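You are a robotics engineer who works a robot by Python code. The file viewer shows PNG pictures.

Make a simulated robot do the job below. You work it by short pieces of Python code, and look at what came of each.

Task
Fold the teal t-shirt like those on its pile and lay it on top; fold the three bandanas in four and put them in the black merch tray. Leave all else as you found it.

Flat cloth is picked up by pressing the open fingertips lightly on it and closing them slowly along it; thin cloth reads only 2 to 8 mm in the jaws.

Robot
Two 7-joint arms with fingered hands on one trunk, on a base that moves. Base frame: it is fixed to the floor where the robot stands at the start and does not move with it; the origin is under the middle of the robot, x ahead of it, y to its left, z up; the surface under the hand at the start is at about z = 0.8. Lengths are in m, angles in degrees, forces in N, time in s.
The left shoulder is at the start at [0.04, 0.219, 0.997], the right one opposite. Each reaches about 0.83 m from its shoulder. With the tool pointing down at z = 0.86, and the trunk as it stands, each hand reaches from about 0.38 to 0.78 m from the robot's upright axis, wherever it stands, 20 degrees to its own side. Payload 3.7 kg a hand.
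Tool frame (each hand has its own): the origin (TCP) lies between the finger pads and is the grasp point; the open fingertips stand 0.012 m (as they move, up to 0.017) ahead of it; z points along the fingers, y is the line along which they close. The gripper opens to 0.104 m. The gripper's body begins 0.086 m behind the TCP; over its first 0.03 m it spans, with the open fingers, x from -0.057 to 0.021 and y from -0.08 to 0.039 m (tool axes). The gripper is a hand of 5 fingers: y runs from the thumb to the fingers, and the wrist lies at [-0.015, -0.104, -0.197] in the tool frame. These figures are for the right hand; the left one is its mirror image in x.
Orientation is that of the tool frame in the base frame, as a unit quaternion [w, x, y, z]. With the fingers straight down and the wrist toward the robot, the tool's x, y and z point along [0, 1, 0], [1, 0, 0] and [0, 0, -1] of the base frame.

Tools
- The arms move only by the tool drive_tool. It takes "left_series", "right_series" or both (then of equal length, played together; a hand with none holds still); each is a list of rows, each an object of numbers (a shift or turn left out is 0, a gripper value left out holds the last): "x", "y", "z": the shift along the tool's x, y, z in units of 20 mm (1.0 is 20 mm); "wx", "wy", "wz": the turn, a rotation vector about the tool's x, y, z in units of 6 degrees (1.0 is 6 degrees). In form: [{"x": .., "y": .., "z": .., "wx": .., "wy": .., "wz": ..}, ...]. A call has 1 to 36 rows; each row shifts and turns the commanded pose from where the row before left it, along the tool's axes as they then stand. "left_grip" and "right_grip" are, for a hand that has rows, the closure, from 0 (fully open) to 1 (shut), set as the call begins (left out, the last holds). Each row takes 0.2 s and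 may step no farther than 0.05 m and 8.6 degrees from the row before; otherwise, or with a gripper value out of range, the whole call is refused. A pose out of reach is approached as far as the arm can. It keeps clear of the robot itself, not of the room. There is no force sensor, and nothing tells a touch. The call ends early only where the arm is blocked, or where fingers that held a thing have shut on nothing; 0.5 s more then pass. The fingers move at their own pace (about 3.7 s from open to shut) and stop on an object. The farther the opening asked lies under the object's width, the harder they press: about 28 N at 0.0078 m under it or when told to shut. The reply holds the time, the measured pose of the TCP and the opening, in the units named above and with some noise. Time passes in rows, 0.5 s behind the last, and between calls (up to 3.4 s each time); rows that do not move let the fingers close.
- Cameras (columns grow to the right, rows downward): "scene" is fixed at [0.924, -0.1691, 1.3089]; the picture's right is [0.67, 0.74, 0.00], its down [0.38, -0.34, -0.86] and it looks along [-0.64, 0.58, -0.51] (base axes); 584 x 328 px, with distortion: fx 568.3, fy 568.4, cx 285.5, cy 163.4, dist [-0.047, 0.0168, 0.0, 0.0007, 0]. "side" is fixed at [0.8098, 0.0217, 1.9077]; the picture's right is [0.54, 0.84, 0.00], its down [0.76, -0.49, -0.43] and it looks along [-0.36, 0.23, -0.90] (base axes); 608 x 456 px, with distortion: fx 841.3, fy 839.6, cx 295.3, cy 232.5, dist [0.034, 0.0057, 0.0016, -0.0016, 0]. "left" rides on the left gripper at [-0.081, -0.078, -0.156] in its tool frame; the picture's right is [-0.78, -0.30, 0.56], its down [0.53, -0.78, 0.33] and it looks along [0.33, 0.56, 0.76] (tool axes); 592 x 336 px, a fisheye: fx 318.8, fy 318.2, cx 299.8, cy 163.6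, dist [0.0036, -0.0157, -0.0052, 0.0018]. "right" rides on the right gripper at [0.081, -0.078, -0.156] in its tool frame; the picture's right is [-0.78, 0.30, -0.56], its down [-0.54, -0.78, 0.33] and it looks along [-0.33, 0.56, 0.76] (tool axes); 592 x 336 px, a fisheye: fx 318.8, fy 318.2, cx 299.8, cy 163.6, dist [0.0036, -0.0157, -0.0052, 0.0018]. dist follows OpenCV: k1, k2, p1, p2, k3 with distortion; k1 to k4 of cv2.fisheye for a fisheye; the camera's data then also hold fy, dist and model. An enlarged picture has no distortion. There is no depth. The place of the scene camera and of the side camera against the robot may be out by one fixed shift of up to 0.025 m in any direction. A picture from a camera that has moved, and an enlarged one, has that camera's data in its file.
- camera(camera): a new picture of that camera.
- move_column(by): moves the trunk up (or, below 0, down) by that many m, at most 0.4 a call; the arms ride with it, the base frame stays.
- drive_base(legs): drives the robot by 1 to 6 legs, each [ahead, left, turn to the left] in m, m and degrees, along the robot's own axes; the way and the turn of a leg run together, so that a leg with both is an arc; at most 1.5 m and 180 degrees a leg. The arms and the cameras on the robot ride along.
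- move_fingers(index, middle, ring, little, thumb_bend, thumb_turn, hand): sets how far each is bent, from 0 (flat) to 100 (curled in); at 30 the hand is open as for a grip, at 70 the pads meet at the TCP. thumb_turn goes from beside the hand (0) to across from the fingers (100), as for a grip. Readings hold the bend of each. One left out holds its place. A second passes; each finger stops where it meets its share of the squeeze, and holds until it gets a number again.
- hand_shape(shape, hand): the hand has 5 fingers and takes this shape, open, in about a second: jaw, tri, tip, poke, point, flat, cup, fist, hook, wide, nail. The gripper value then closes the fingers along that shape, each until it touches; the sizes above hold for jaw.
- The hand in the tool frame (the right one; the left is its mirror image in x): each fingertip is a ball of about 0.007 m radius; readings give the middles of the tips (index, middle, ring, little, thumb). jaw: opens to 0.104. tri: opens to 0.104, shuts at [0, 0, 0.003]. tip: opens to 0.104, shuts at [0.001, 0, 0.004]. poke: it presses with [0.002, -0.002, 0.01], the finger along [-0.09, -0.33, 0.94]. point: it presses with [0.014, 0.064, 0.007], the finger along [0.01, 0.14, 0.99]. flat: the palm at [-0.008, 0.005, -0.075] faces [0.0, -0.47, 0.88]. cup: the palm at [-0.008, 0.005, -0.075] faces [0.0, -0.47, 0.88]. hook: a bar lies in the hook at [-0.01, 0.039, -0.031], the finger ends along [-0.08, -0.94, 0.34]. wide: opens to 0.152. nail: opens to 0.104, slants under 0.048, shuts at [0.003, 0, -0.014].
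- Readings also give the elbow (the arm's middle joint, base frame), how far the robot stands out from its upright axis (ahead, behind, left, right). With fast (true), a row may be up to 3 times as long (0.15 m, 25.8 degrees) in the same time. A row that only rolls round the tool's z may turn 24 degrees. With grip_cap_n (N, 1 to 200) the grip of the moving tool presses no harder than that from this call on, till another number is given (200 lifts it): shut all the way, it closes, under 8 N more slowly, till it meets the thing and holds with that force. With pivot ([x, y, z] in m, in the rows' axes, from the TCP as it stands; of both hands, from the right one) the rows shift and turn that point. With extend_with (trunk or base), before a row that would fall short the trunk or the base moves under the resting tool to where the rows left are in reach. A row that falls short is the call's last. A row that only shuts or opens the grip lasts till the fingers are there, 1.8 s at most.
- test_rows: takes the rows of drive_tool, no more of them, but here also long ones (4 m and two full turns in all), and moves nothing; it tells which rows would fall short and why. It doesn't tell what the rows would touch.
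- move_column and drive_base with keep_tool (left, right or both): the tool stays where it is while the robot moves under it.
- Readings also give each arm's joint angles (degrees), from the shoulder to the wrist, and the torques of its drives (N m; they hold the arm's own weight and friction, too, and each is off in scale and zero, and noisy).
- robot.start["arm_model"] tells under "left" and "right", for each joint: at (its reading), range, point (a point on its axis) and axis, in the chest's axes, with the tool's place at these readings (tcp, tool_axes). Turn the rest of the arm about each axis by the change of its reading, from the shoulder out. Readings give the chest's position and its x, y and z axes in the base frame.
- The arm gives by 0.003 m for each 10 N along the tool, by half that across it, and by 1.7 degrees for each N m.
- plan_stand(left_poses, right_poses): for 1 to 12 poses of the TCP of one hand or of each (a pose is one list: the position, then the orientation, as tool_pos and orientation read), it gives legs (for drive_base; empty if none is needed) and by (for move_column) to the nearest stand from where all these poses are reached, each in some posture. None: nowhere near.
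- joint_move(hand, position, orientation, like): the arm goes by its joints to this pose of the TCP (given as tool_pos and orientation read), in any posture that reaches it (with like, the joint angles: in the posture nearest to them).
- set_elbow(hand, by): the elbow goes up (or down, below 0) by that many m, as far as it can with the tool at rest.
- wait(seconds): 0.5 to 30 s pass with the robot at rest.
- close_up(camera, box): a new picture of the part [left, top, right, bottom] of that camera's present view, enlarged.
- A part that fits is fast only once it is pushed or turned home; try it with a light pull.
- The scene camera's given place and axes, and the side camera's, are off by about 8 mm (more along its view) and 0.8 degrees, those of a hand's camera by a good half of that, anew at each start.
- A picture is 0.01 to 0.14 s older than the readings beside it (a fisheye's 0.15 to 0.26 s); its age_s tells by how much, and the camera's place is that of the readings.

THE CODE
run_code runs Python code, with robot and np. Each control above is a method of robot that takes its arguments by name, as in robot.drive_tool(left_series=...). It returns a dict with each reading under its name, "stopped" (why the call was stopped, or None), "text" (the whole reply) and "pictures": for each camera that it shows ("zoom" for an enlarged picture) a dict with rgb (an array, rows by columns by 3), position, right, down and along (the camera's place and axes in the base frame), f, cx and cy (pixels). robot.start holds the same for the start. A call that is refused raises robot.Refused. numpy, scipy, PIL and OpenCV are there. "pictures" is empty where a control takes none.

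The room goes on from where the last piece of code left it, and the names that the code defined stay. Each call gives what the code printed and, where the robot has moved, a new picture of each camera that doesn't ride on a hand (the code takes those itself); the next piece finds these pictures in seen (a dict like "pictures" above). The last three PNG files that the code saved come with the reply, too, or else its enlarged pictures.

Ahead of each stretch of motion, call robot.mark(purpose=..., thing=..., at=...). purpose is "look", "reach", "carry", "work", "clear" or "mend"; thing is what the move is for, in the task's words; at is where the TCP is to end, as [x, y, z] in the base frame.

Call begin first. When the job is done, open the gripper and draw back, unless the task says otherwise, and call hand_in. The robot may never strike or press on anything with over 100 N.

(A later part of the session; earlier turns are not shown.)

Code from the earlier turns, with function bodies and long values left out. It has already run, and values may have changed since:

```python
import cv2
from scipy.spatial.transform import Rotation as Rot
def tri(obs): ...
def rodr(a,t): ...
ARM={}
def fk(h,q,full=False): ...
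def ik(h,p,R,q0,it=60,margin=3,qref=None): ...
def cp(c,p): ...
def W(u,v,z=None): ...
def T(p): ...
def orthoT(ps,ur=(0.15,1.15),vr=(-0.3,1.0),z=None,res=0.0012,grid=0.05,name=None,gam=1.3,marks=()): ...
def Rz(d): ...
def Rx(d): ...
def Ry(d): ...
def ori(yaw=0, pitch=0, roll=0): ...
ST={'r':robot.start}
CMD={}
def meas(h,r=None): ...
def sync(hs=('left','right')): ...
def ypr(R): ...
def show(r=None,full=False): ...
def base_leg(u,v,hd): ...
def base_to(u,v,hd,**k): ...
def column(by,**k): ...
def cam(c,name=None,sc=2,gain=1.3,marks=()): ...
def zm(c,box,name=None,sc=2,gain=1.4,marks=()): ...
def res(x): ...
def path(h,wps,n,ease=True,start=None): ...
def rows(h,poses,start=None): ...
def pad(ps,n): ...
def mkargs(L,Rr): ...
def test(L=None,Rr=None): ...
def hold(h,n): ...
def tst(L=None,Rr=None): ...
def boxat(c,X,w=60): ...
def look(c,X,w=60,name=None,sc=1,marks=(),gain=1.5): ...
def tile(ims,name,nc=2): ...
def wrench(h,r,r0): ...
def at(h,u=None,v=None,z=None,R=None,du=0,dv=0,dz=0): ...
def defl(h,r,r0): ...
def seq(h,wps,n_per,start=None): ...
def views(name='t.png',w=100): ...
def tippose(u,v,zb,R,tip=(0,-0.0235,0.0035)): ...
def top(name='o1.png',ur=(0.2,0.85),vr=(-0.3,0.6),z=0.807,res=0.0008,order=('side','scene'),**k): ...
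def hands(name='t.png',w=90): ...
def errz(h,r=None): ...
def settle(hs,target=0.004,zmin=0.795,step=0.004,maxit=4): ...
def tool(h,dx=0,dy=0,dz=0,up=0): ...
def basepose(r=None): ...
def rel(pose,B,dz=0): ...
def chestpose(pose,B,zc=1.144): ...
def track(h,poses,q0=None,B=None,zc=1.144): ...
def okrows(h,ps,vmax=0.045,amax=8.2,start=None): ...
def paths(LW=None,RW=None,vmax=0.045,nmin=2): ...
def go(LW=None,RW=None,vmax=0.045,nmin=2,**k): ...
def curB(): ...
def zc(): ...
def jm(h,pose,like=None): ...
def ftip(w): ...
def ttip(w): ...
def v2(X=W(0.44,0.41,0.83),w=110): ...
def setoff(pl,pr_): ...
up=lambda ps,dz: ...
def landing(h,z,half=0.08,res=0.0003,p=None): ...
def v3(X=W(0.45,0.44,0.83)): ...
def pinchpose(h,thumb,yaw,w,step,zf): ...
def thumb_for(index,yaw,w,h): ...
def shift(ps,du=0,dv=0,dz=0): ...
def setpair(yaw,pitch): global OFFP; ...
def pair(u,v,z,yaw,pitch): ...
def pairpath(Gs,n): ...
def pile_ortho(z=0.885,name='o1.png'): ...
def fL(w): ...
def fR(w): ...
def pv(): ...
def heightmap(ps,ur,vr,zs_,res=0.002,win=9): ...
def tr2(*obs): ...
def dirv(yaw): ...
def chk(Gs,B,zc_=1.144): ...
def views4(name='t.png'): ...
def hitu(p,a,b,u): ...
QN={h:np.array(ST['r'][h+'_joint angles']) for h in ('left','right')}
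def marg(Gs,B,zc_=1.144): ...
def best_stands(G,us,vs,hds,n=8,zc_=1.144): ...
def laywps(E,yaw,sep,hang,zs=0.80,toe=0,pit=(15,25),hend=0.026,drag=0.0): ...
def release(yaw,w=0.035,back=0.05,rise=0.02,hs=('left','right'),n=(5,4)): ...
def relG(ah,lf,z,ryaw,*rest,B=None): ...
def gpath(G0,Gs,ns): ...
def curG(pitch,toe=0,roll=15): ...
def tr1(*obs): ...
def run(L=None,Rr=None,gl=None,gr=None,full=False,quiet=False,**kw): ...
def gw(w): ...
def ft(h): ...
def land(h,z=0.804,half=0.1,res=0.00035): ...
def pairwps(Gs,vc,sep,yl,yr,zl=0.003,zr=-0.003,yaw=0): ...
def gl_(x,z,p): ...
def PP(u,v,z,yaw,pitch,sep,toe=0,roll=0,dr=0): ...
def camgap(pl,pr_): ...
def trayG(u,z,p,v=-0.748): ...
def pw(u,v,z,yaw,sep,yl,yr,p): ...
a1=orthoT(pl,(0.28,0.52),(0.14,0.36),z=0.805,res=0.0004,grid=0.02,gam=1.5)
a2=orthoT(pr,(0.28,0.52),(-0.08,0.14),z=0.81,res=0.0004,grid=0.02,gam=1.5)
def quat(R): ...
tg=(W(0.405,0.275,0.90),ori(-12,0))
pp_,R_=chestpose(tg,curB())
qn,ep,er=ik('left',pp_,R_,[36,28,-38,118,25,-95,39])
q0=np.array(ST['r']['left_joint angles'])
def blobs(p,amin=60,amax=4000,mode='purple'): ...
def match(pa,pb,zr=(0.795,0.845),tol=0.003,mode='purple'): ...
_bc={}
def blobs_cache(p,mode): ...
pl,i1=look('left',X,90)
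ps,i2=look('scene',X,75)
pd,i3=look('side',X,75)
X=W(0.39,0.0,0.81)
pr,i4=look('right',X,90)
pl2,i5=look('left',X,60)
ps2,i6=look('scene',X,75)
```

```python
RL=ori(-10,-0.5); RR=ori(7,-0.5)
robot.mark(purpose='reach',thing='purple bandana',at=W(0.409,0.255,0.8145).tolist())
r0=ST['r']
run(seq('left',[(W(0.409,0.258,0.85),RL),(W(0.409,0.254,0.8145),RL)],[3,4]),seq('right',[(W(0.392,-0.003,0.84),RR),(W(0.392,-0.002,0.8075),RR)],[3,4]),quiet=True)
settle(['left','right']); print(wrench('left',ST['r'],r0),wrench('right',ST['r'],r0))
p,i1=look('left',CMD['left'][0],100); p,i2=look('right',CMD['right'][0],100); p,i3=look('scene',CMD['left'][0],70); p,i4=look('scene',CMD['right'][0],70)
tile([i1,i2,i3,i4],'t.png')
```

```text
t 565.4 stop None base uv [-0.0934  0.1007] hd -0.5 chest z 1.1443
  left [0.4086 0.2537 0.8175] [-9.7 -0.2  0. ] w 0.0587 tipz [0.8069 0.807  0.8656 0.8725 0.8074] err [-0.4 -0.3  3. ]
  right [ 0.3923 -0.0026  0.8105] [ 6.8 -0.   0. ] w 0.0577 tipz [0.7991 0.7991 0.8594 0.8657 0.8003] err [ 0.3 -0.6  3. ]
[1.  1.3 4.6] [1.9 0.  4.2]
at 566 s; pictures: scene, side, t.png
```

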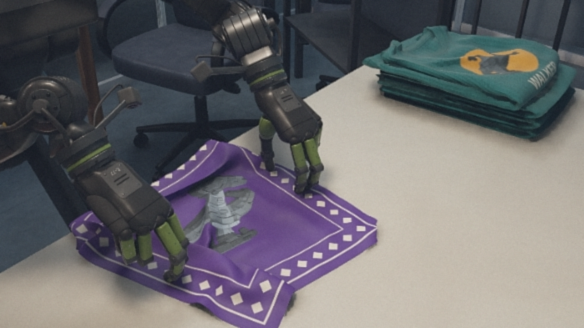

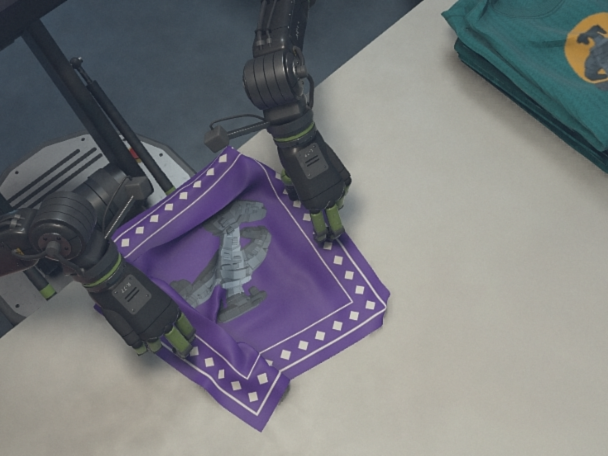

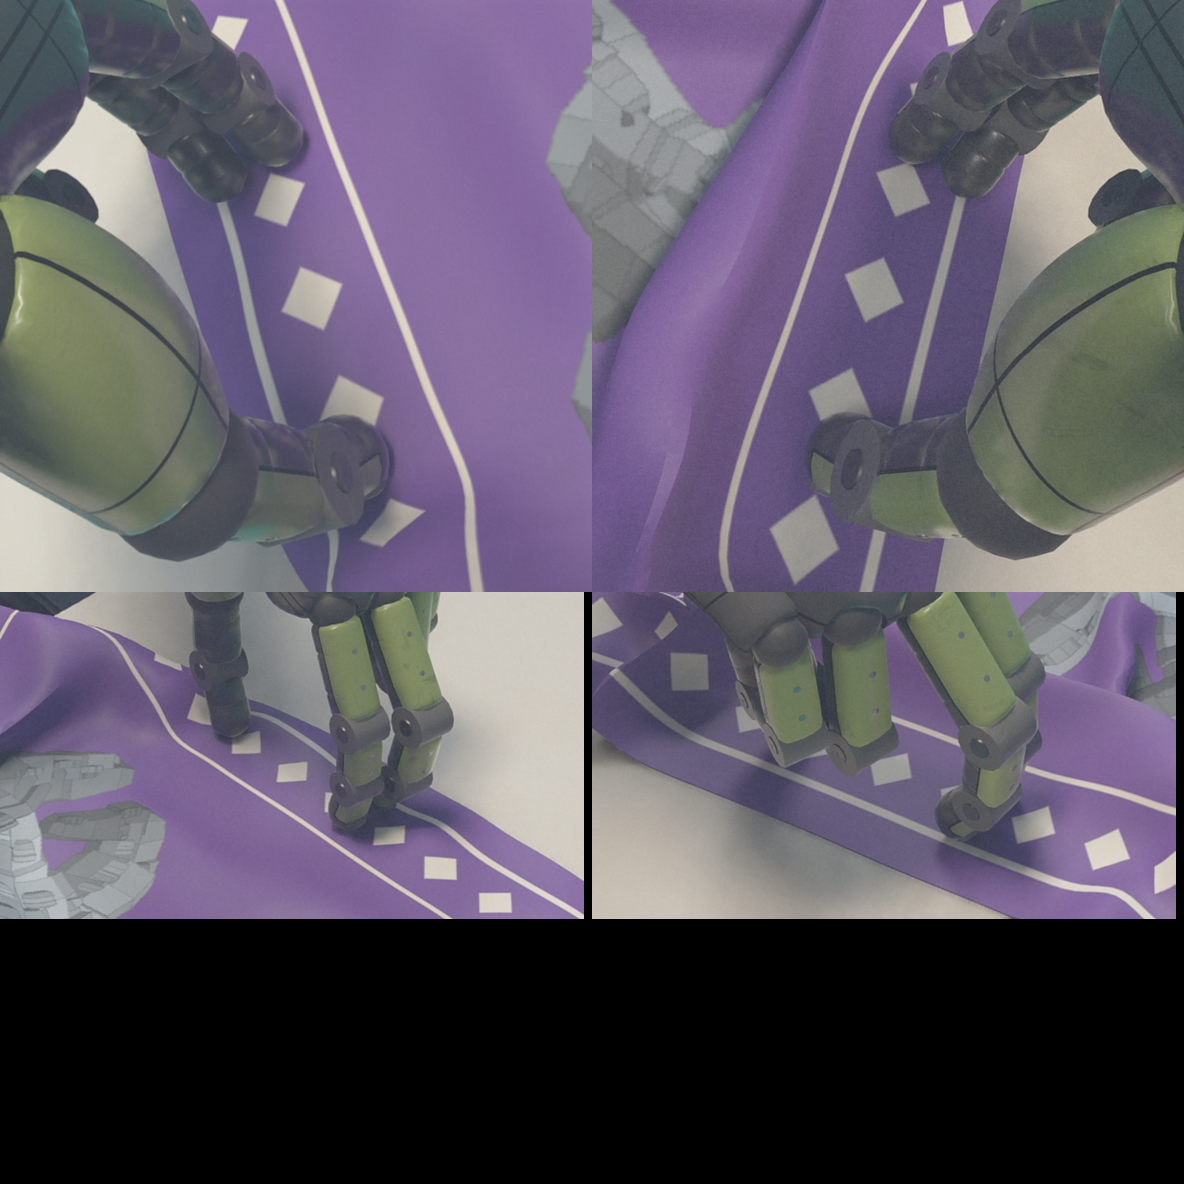

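```python
robot.mark(purpose='work',thing='purple bandana',at=W(0.42,0.27,0.88).tolist())
run([at('left',dz=-0.001)]*11,[at('right',dz=-0.001)]*11,gl=1,gr=1,grip_cap_n=15,quiet=True); ft('left'); ft('right')
p,i1=look('left',CMD['left'][0],100); p,i2=look('right',CMD['right'][0],100)
go([(W(0.415,0.262,0.878),ori(-8,3))],[(W(0.40,-0.016,0.872),ori(5,3))],vmax=0.025); ft('left'); ft('right')
p,i3=look('left',CMD['left'][0],130); p,i4=look('right',CMD['right'][0],130)
tile([i1,i2,i3,i4],'t.png')
```

```text
left index [-0.009   0.0079  0.0035] thumb [-0.0001 -0.0096  0.0043] w 0.0
right index [0.0086 0.     0.003 ] thumb [-0.0012 -0.033   0.0028] w 0.0173
t 571.0 stop None base uv [-0.0935  0.1007] hd -0.5 chest z 1.1441
  left [0.4142 0.2624 0.8767] [-7.8  3.   0.2] w 0.0 tipz [0.8662 0.8652 0.9343 0.9406 0.8647] err [-0.8  0.4 -1.3]
  right [ 0.4001 -0.0162  0.871 ] [5.2 2.8 0.1] w 0.0005 tipz [0.8619 0.862  0.9304 0.9348 0.8615] err [ 0.1 -0.2 -1. ]
left index [-0.0096  0.0028  0.0036] thumb [-0.0022 -0.0086  0.0045] w 0.0
right index [ 0.0079 -0.0032  0.002 ] thumb [ 0.0001 -0.0154  0.0018] w 0.0005
at 571 s; pictures: scene, side, t.png
```

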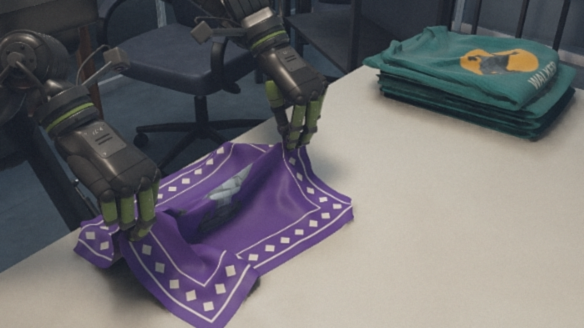

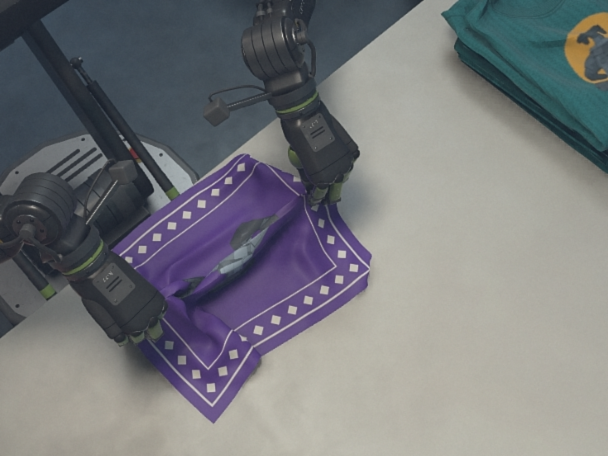

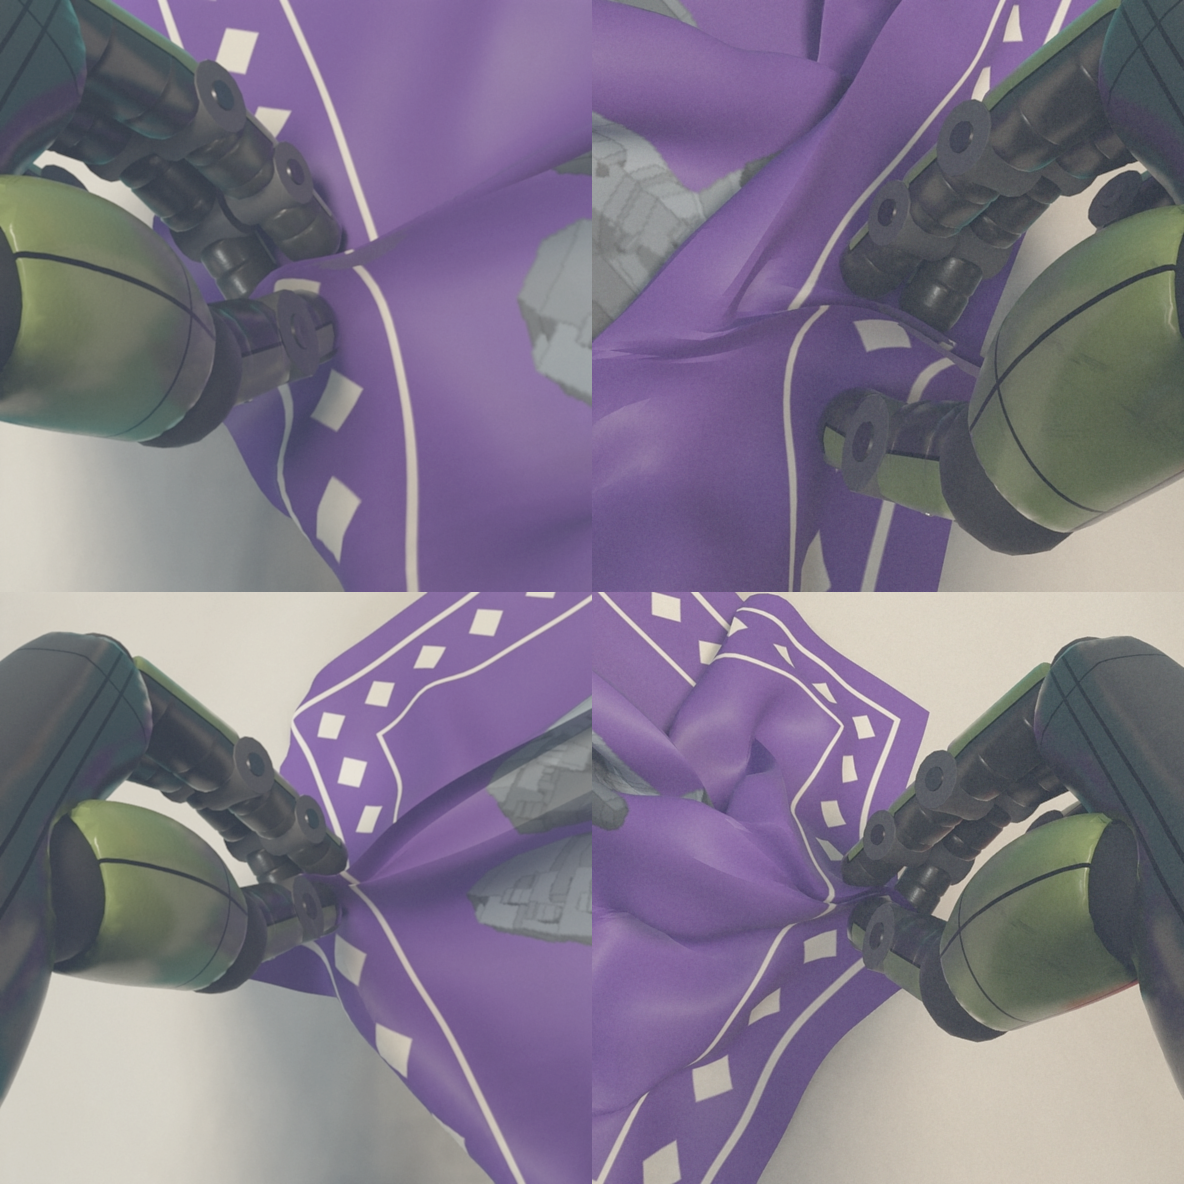

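```python
ws=[pw(0.44,0.12,0.96,-4,0.30,-2,3,10),pw(0.52,0.11,1.045,-8,0.316,0,0,22)]
L=seq('left',[w[0] for w in ws],[4,5]); R=seq('right',[w[1] for w in ws],[4,5])
print(okrows('left',L),okrows('right',R)); t=tst(L,R)
if 'short' not in t['text']:
    robot.mark(purpose='work',thing='purple bandana',at=L[-1][0].tolist())
    run(L,R); ft('left'); ft('right'); views4('t.png')
```

```text
True True
['every row is in reach']
t 573.4 stop None base uv [-0.0934  0.1007] hd -0.5 chest z 1.144
  left [0.5405 0.2664 1.0475] [-8.  22.1  0.2] w 0.0 tipz [1.0382 1.0374 1.0988 1.1044 1.0334] err [-1.5 -0.1 -0.5]
  right [ 0.4976 -0.0467  1.0409] [-8.1 22.   0. ] w 0.0005 tipz [1.0309 1.0308 1.0942 1.0978 1.0265] err [-0.4 -0.2 -1.1]
left index [-0.0096  0.0028  0.0036] thumb [-0.0002 -0.0095  0.0038] w 0.0
right index [ 0.0079 -0.0032  0.002 ] thumb [ 0.0001 -0.0154  0.0018] w 0.0005
at 574 s; pictures: scene, side, t.png
```

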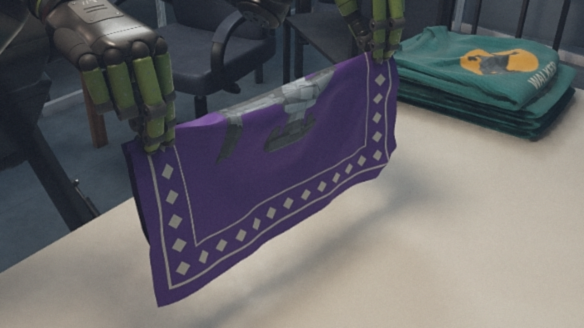

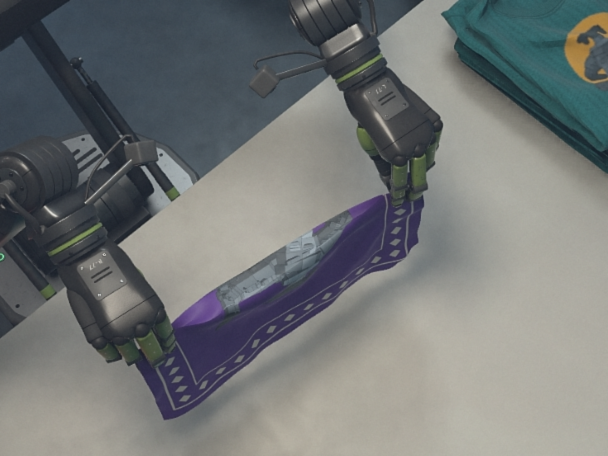

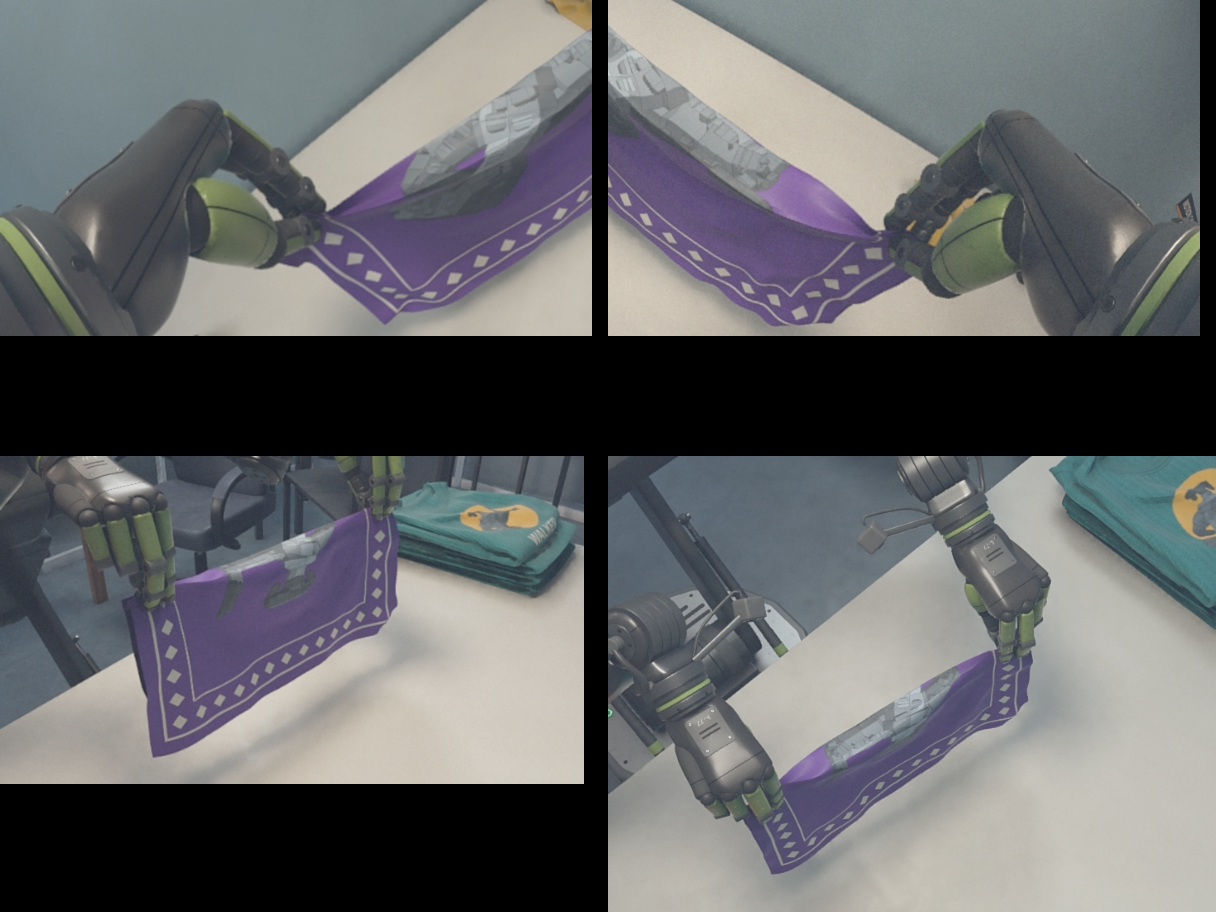

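```python
XL=W(0.54,0.27,0.93); XR=W(0.50,-0.05,0.93)
pl,i1=look('left',W(0.53,0.26,0.92),90); pr,i2=look('right',W(0.49,-0.04,0.92),90); ps1,i3=look('scene',XL,130); ps2,i4=look('scene',XR,175)
pl2,i5=look('left',W(0.49,-0.04,0.92),70); pr2,i6=look('right',W(0.53,0.26,0.92),70)
tile([i1,i2,i3,i4,i5,i6],'t.png')
```

```text
at 575 s; pictures: t.png
```

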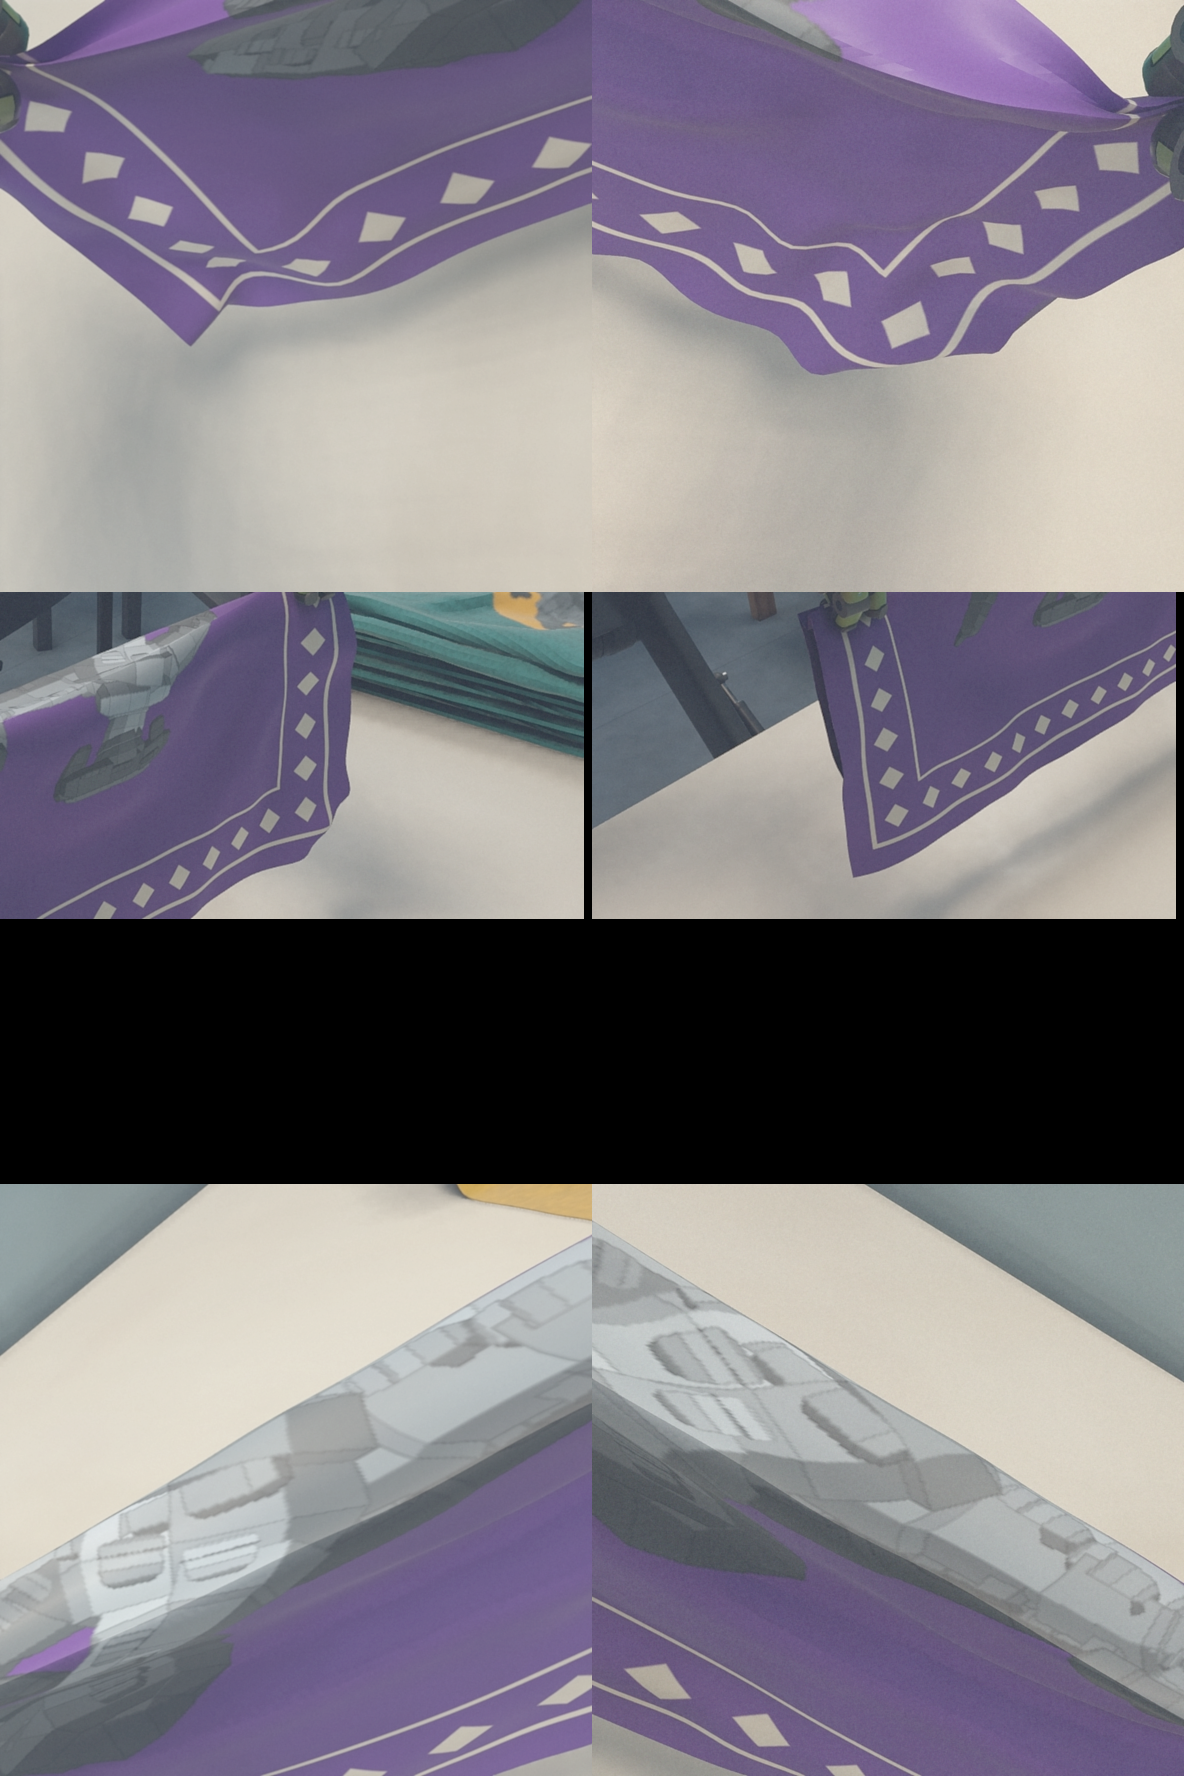

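```python
d_=dirv(-10); c_=np.array([0.645,0.096])
ws=[pw(*(c_-x*d_),z,-10,0.318,0,0,p) for x,z,p in [(0,1.012,36),(0.02,0.98,35),(0.09,0.947,30),(0.20,0.877,24),(0.285,0.828,20)]]; ns=[4,2,3,5,5]
L=seq('left',[w[0] for w in ws],ns); R=seq('right',[w[1] for w in ws],ns)
print(okrows('left',L),okrows('right',R)); t=tst(L,R)
if 'short' not in t['text']:
    robot.mark(purpose='work',thing='purple bandana',at=L[-1][0].tolist())
    run(L,R,full=True); ft('left'); ft('right'); views4('t.png')
    orthoT(cam('side'),(0.25,0.7),(-0.1,0.42),z=0.808,res=0.0007,gam=1.6,name='a.png')
```

```text
False False
['every row is in reach']
Traceback (most recent call last):
  File "code216", line 7, in <module>
    run(L,R,full=True); ft('left'); ft('right'); views4('t.png')
    ~~~^^^^^^^^^^^^^^^
  File "code136", line 4, in run
    r=_run0(L,Rr,gl,gr,full,quiet,**kw)
  File "code13", line 58, in run
    r=robot.drive_tool(**k,**kw); ST['r']=r
Refused: row 1 steps farther than a row can; nothing moved
at 575 s; pictures: scene, side
```

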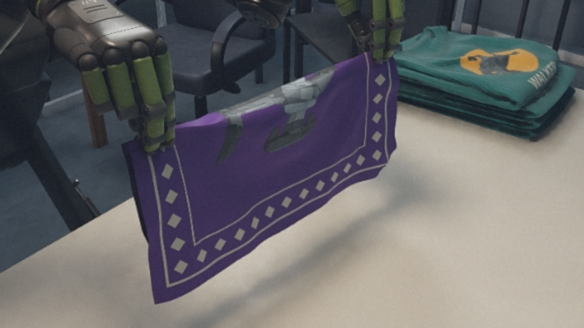

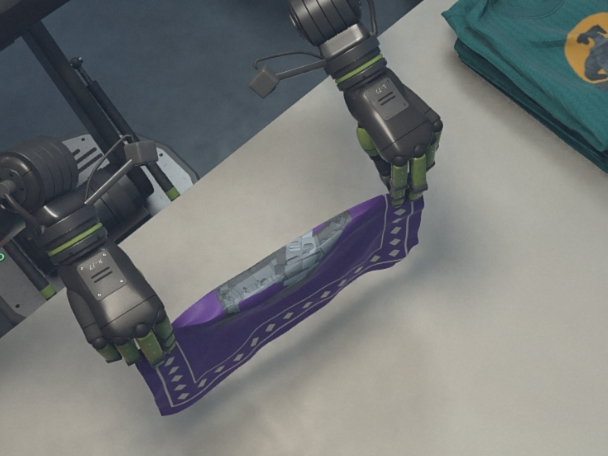

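```python
ns=[7,3,3,5,5]
L=seq('left',[w[0] for w in ws],ns); R=seq('right',[w[1] for w in ws],ns)
print(okrows('left',L),okrows('right',R)); t=tst(L,R)
if 'short' not in t['text']:
    robot.mark(purpose='work',thing='purple bandana',at=L[-1][0].tolist())
    run(L,R,full=True); ft('left'); ft('right'); views4('t.png')
    orthoT(cam('side'),(0.25,0.7),(-0.1,0.42),z=0.808,res=0.0007,gam=1.6,name='a.png')
```

```text
True True
['every row is in reach']
t 580.6 stop None base uv [-0.0934  0.1007] hd -0.5 chest z 1.1445
  left [0.3915 0.3023 0.8311] [-10.   19.9   0.3] w 0.0 tipz [0.8216 0.8208 0.8835 0.8893 0.8173] err [-0.5  0.2  0.1]
    q [13.0, 44.7, -30.4, 123.0, 11.7, -58.4, 41.1] tau [8.23, 4.71, 4.43, 3.49, -0.56, 0.59, -0.1] bend [70.0, 70.0, 100.0, 100.0, 70.0, 100.0] elb [0.0181 0.5384 0.9219]
  right [ 0.3363 -0.0115  0.8241] [-9.9 19.8 -0.1] w 0.0005 tipz [0.8141 0.8142 0.8785 0.8822 0.8102] err [-0.4 -0.4 -0.9]
    q [18.0, 26.5, -52.5, 127.7, -20.8, -91.7, 62.3] tau [10.37, 0.6, 3.65, 3.31, -0.55, 0.55, 0.03] bend [72.0, 73.0, 100.0, 100.0, 62.0, 100.0] elb [ 0.0466 -0.2434  0.8718]
left index [-0.0096  0.0028  0.0036] thumb [-0.0002 -0.0095  0.0038] w 0.0
right index [ 0.0079 -0.0032  0.002 ] thumb [ 0.0001 -0.0154  0.0018] w 0.0005
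at 581 s; pictures: scene, side, t.png, a.png
```

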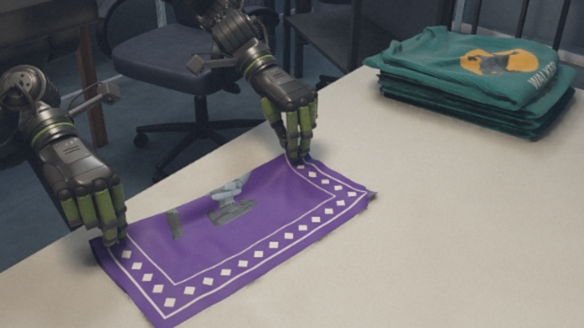

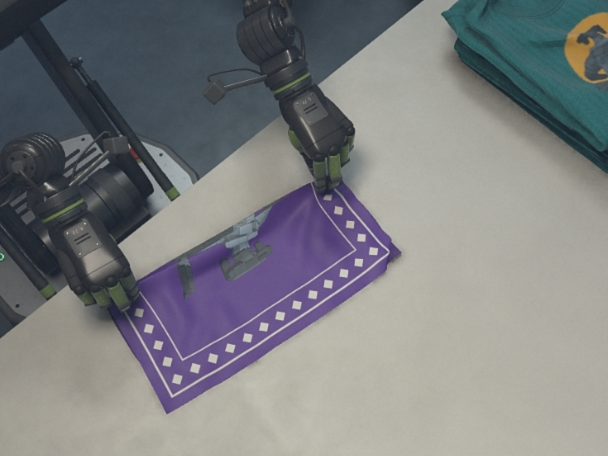

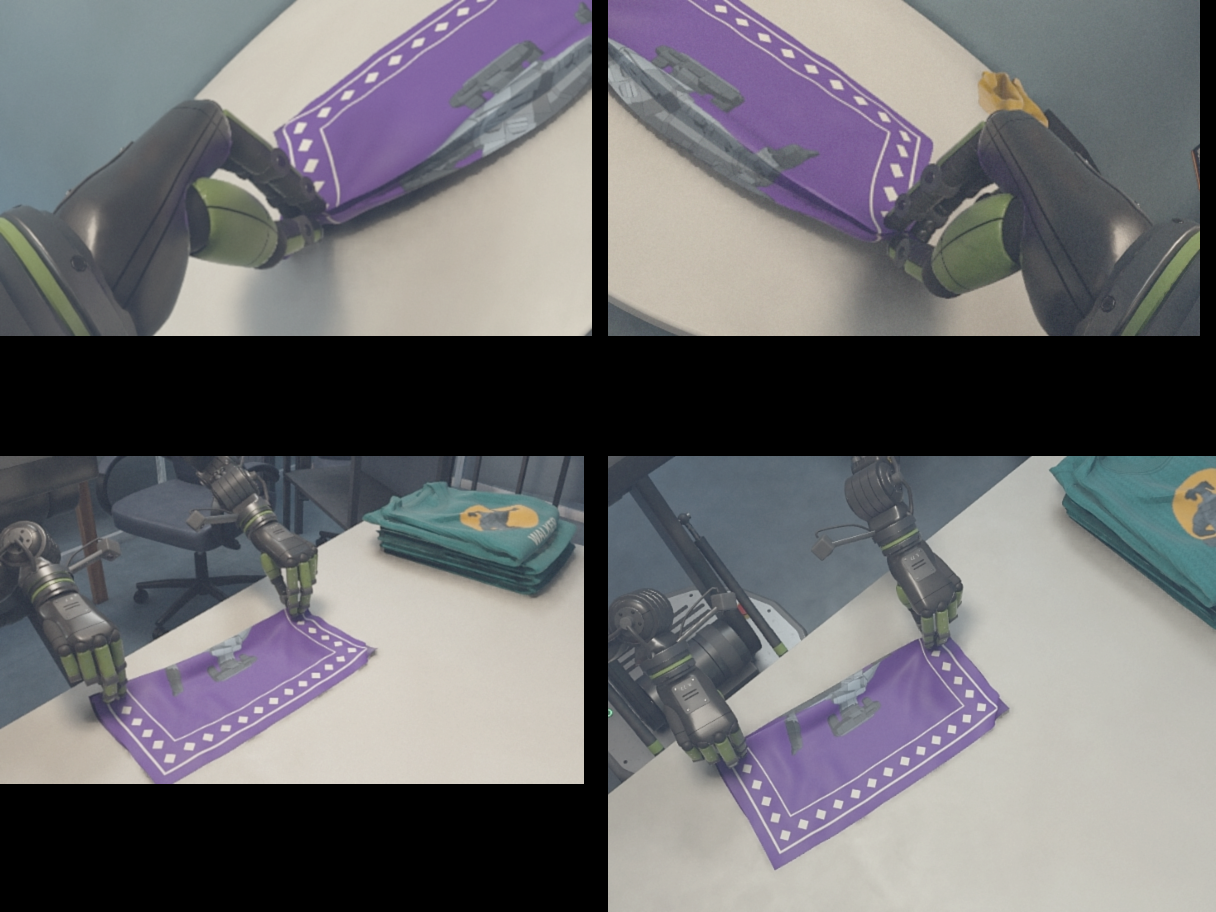

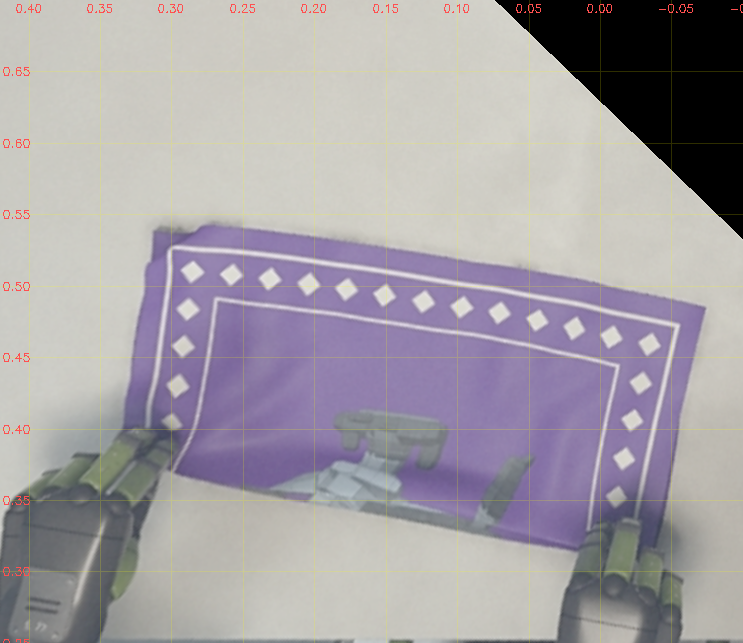

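```python
o=release(-10,w=0.035,back=0.04,rise=0.022)
L=o['left']+seq('left',[(W(0.37,0.30,0.90),ori(-10,16)),(W(0.44,0.30,0.96),ori(-10,10))],[2,3],start=o['left'][-1]); R=o['right']+seq('right',[(W(0.32,-0.01,0.895),ori(-6,16)),(W(0.41,0.0,0.955),ori(5,10))],[2,3],start=o['right'][-1])
print(okrows('left',L),okrows('right',R)); t=tst(L,R)
if 'short' not in t['text']:
    robot.mark(purpose='clear',thing='purple bandana',at=L[-1][0].tolist())
    run(L,R,gl=gw(0.035),gr=gw(0.035))
    p,i1=look('scene',W(0.525,0.295,0.81),40); p,i2=look('scene',W(0.475,-0.05,0.81),50); p,i3=look('left',W(0.525,0.295,0.81),50); p,i4=look('right',W(0.475,-0.05,0.81),60)
    tile([i1,i2,i3,i4],'t.png')
    orthoT(cam('side'),(0.25,0.7),(-0.1,0.42),z=0.808,res=0.0007,gam=1.6,name='a.png')
```

```text
True True
['every row is in reach']
t 584.6 stop None base uv [-0.0935  0.1007] hd -0.5 chest z 1.1442
  left [0.4408 0.2999 0.9589] [-10.2  10.4   0.3] w 0.0347 tipz [0.9526 0.953  1.0057 1.0117 0.9444] err [ 0.8 -0.1 -1.1]
  right [ 0.411  -0.0004  0.9538] [ 5.  10.  -0.1] w 0.034 tipz [0.9467 0.9473 0.9999 1.0064 0.9398] err [ 1.  -0.4 -1.2]
at 585 s; pictures: scene, side, t.png, a.png
```

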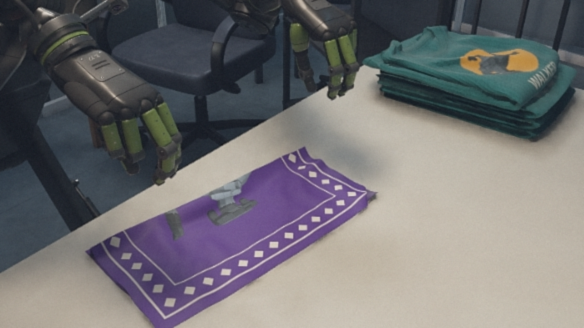

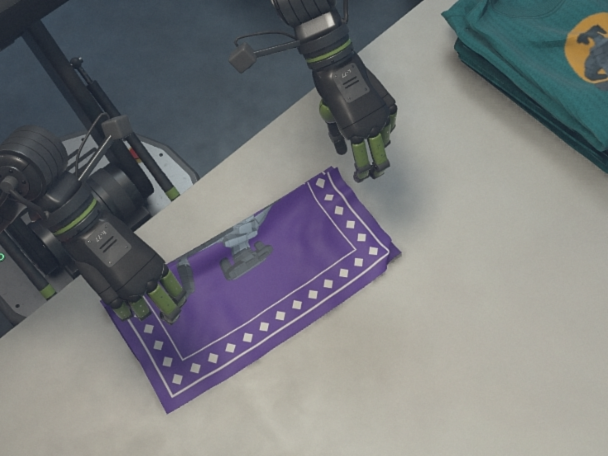

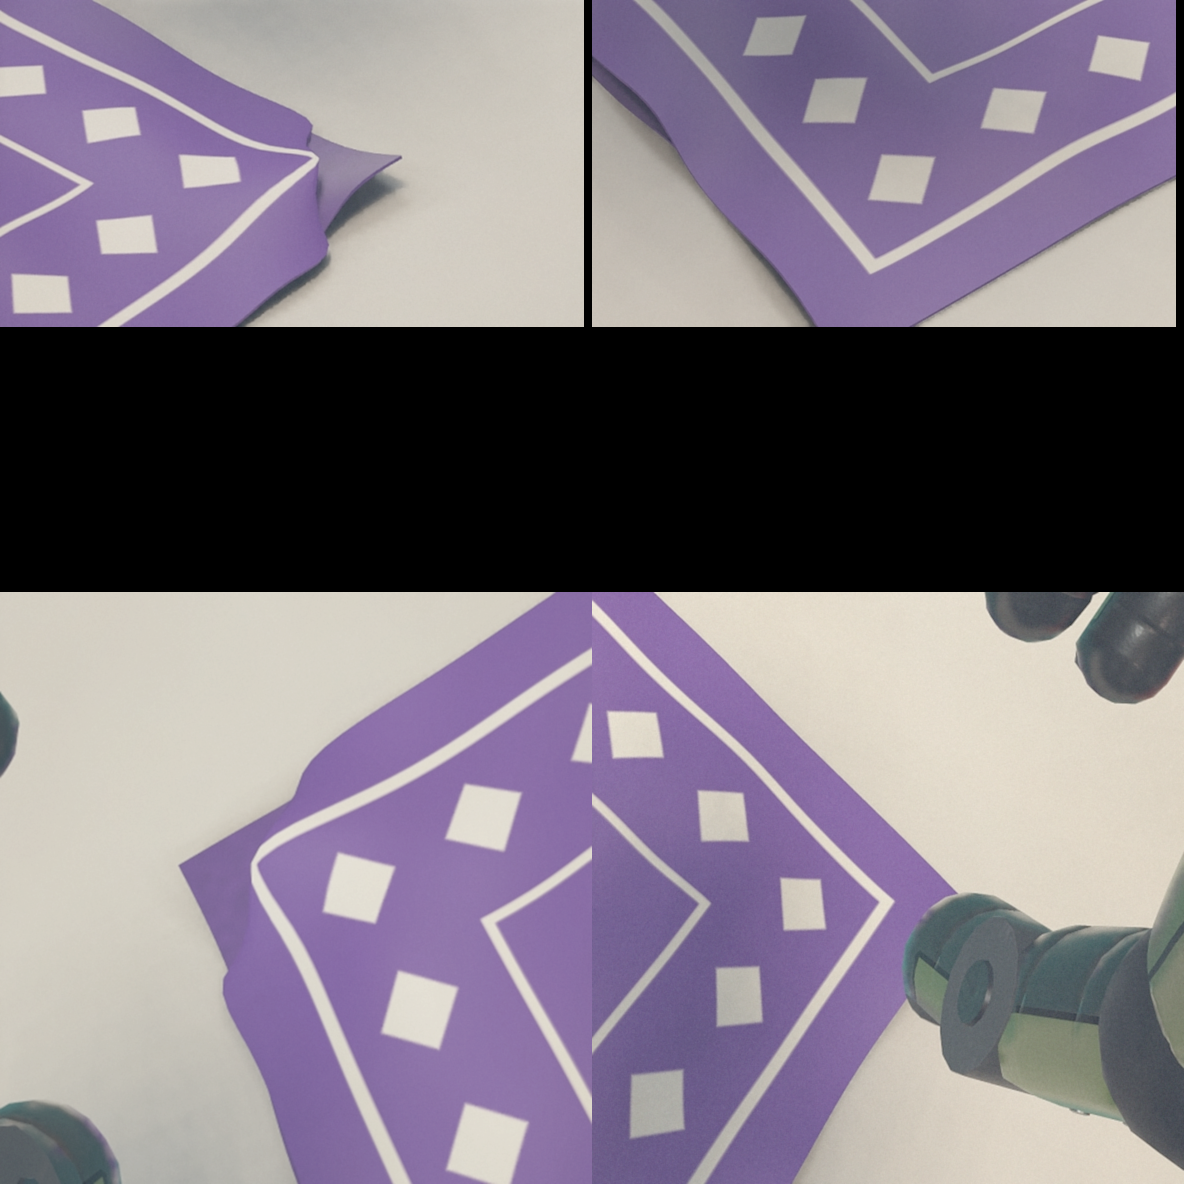

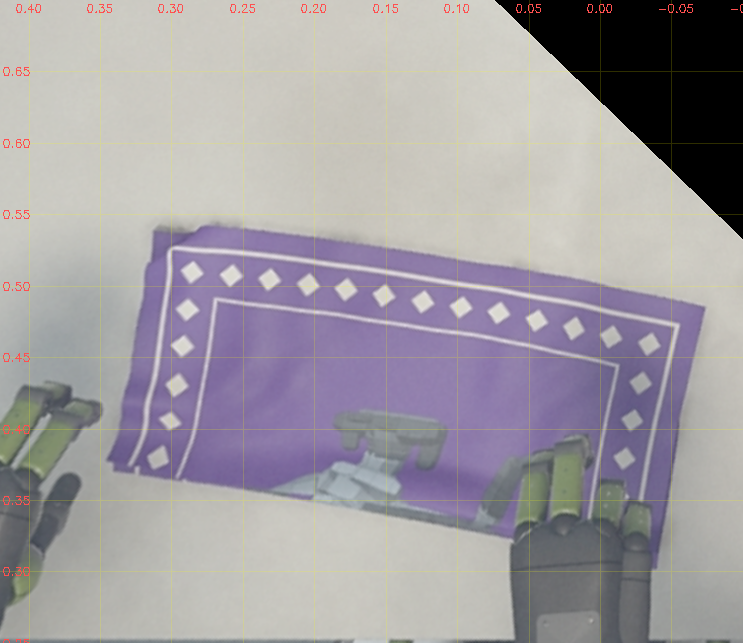

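```python
G=(0.424,0.134,0.86,81,0,0.13,8,10)
print(camgap(*PP(*G)), marg([G,(0.424,0.134,0.81,81,0,0.13,8,10)],(-0.023,-0.238,42)))
robot.mark(purpose='reach',thing='purple bandana',at=PP(*G)[1][0].tolist())
base_to(-0.023,-0.238,42)
pl_,pr_=PP(*G); pm=PP(0.41,0.12,0.91,72,3,0.17,8,10)
L,R=paths([pm[0],pl_],[pm[1],pr_],0.04); print(len(L),min(camgap(a,b) for a,b in zip(L,R))); t=tst(L,R)
if 'short' not in t['text']:
    run(L,R,gl=gw(0.064),gr=gw(0.064),full=True)
    tile([land('left',z=0.81,half=0.11,res=0.0004),land('right',z=0.807,half=0.11,res=0.0004)],'a.png')
```

```text
0.04555996982105671 26.175392867773823
t 587.4 stop None base uv [-0.022  -0.2323] hd 42.9 chest z 1.1443
  left [0.237  0.2738 0.9596] [32.8 10.4  0.4] w 0.0347 tipz [0.9533 0.9537 1.0064 1.0125 0.9451] err [0. 0. 0.]
  right [0.421  0.0342 0.9527] [48.  10.  -0.1] w 0.034 tipz [0.9456 0.9462 0.9988 1.0052 0.9387] err [0. 0. 0.]
8 0.04555996983089089
['every row is in reach']
t 590.2 stop None base uv [-0.022  -0.2324] hd 43.0 chest z 1.1444
  left [0.3597 0.1438 0.8641] [73.1  1.4 -9.9] w 0.0626 tipz [0.8554 0.8528 0.9077 0.9117 0.8527] err [-0.1 -0.4  1.1]
    q [47.7, 7.3, -54.0, 96.0, 5.2, -104.7, 83.1] tau [13.94, -1.65, 4.04, 3.64, -0.73, 0.23, -0.12] bend [46.0, 46.0, 95.0, 96.0, 46.0, 100.0] elb [0.0226 0.1363 0.9402]
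  right [0.4872 0.1236 0.8589] [88.8  1.4 10.1] w 0.0649 tipz [0.851  0.8478 0.9016 0.9064 0.8476] err [-1.  -0.2  1.9]
    q [53.8, 13.2, -29.7, 63.4, 57.0, -76.2, -21.7] tau [20.47, 0.98, 3.86, 3.52, 0.24, 0.86, -0.08] bend [45.0, 45.0, 95.0, 96.0, 45.0, 99.0] elb [ 0.393  -0.2365  0.9749]
at 590 s; pictures: scene, side, a.png
```

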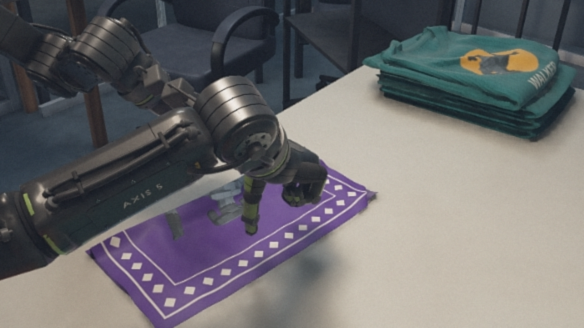

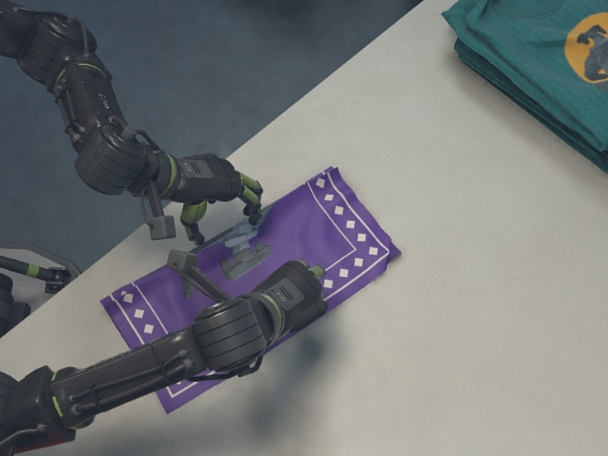

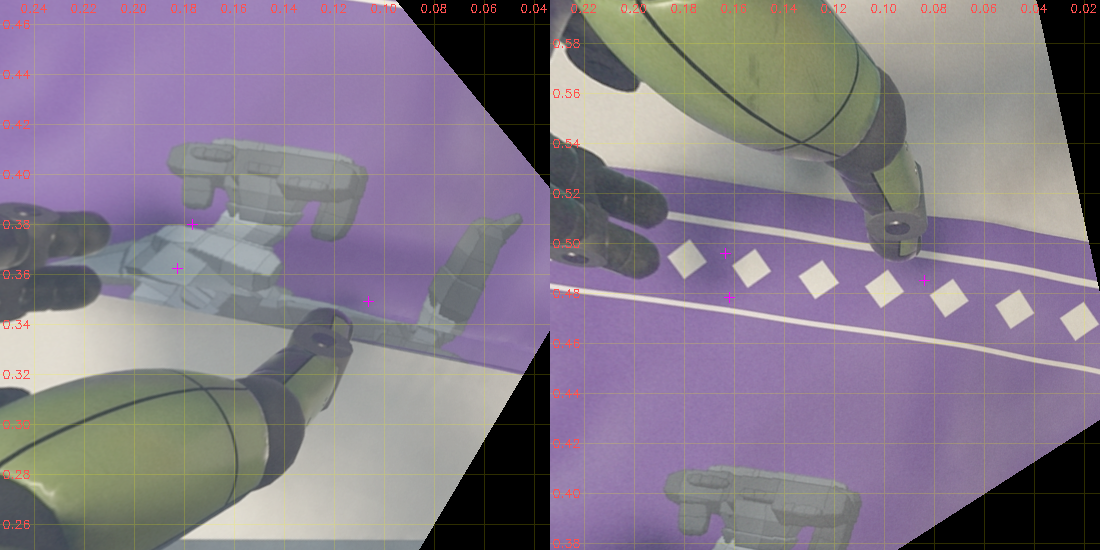

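```python
G1=(0.430,0.135,0.838,81,-1.5,0.1225,8,11.5); G2=(0.430,0.135,0.8125,81,-1.5,0.1225,8,11.5)
print(camgap(*PP(*G2)))
L,R=gpath(G,[G1,G2],[2,4])
robot.mark(purpose='reach',thing='purple bandana',at=R[-1][0].tolist())
r0=ST['r']; run(L,R,quiet=True)
settle(['left','right'],target=0.0045); print(wrench('left',ST['r'],r0),wrench('right',ST['r'],r0))
p,i1=look('left',CMD['left'][0],110); p,i2=look('right',CMD['right'][0],110)
tile([i1,i2],'t.png')
```

```text
0.047290794744136916
t 591.8 stop None base uv [-0.022  -0.2324] hd 43.0 chest z 1.1444
  left [0.3689 0.1447 0.8197] [ 73.3   0.4 -11.6] w 0.0635 tipz [0.8106 0.8083 0.8624 0.8661 0.8096] err [-0.6  0.1  4.2]
  right [0.4897 0.1256 0.8131] [88.8  0.5 11.6] w 0.0649 tipz [0.8049 0.8012 0.8551 0.8595 0.8025] err [-0.8  0.2  3.6]
[-1.1  1.8  5.4] [ 0.9 -1.2  3.8]
at 592 s; pictures: scene, side, t.png
```

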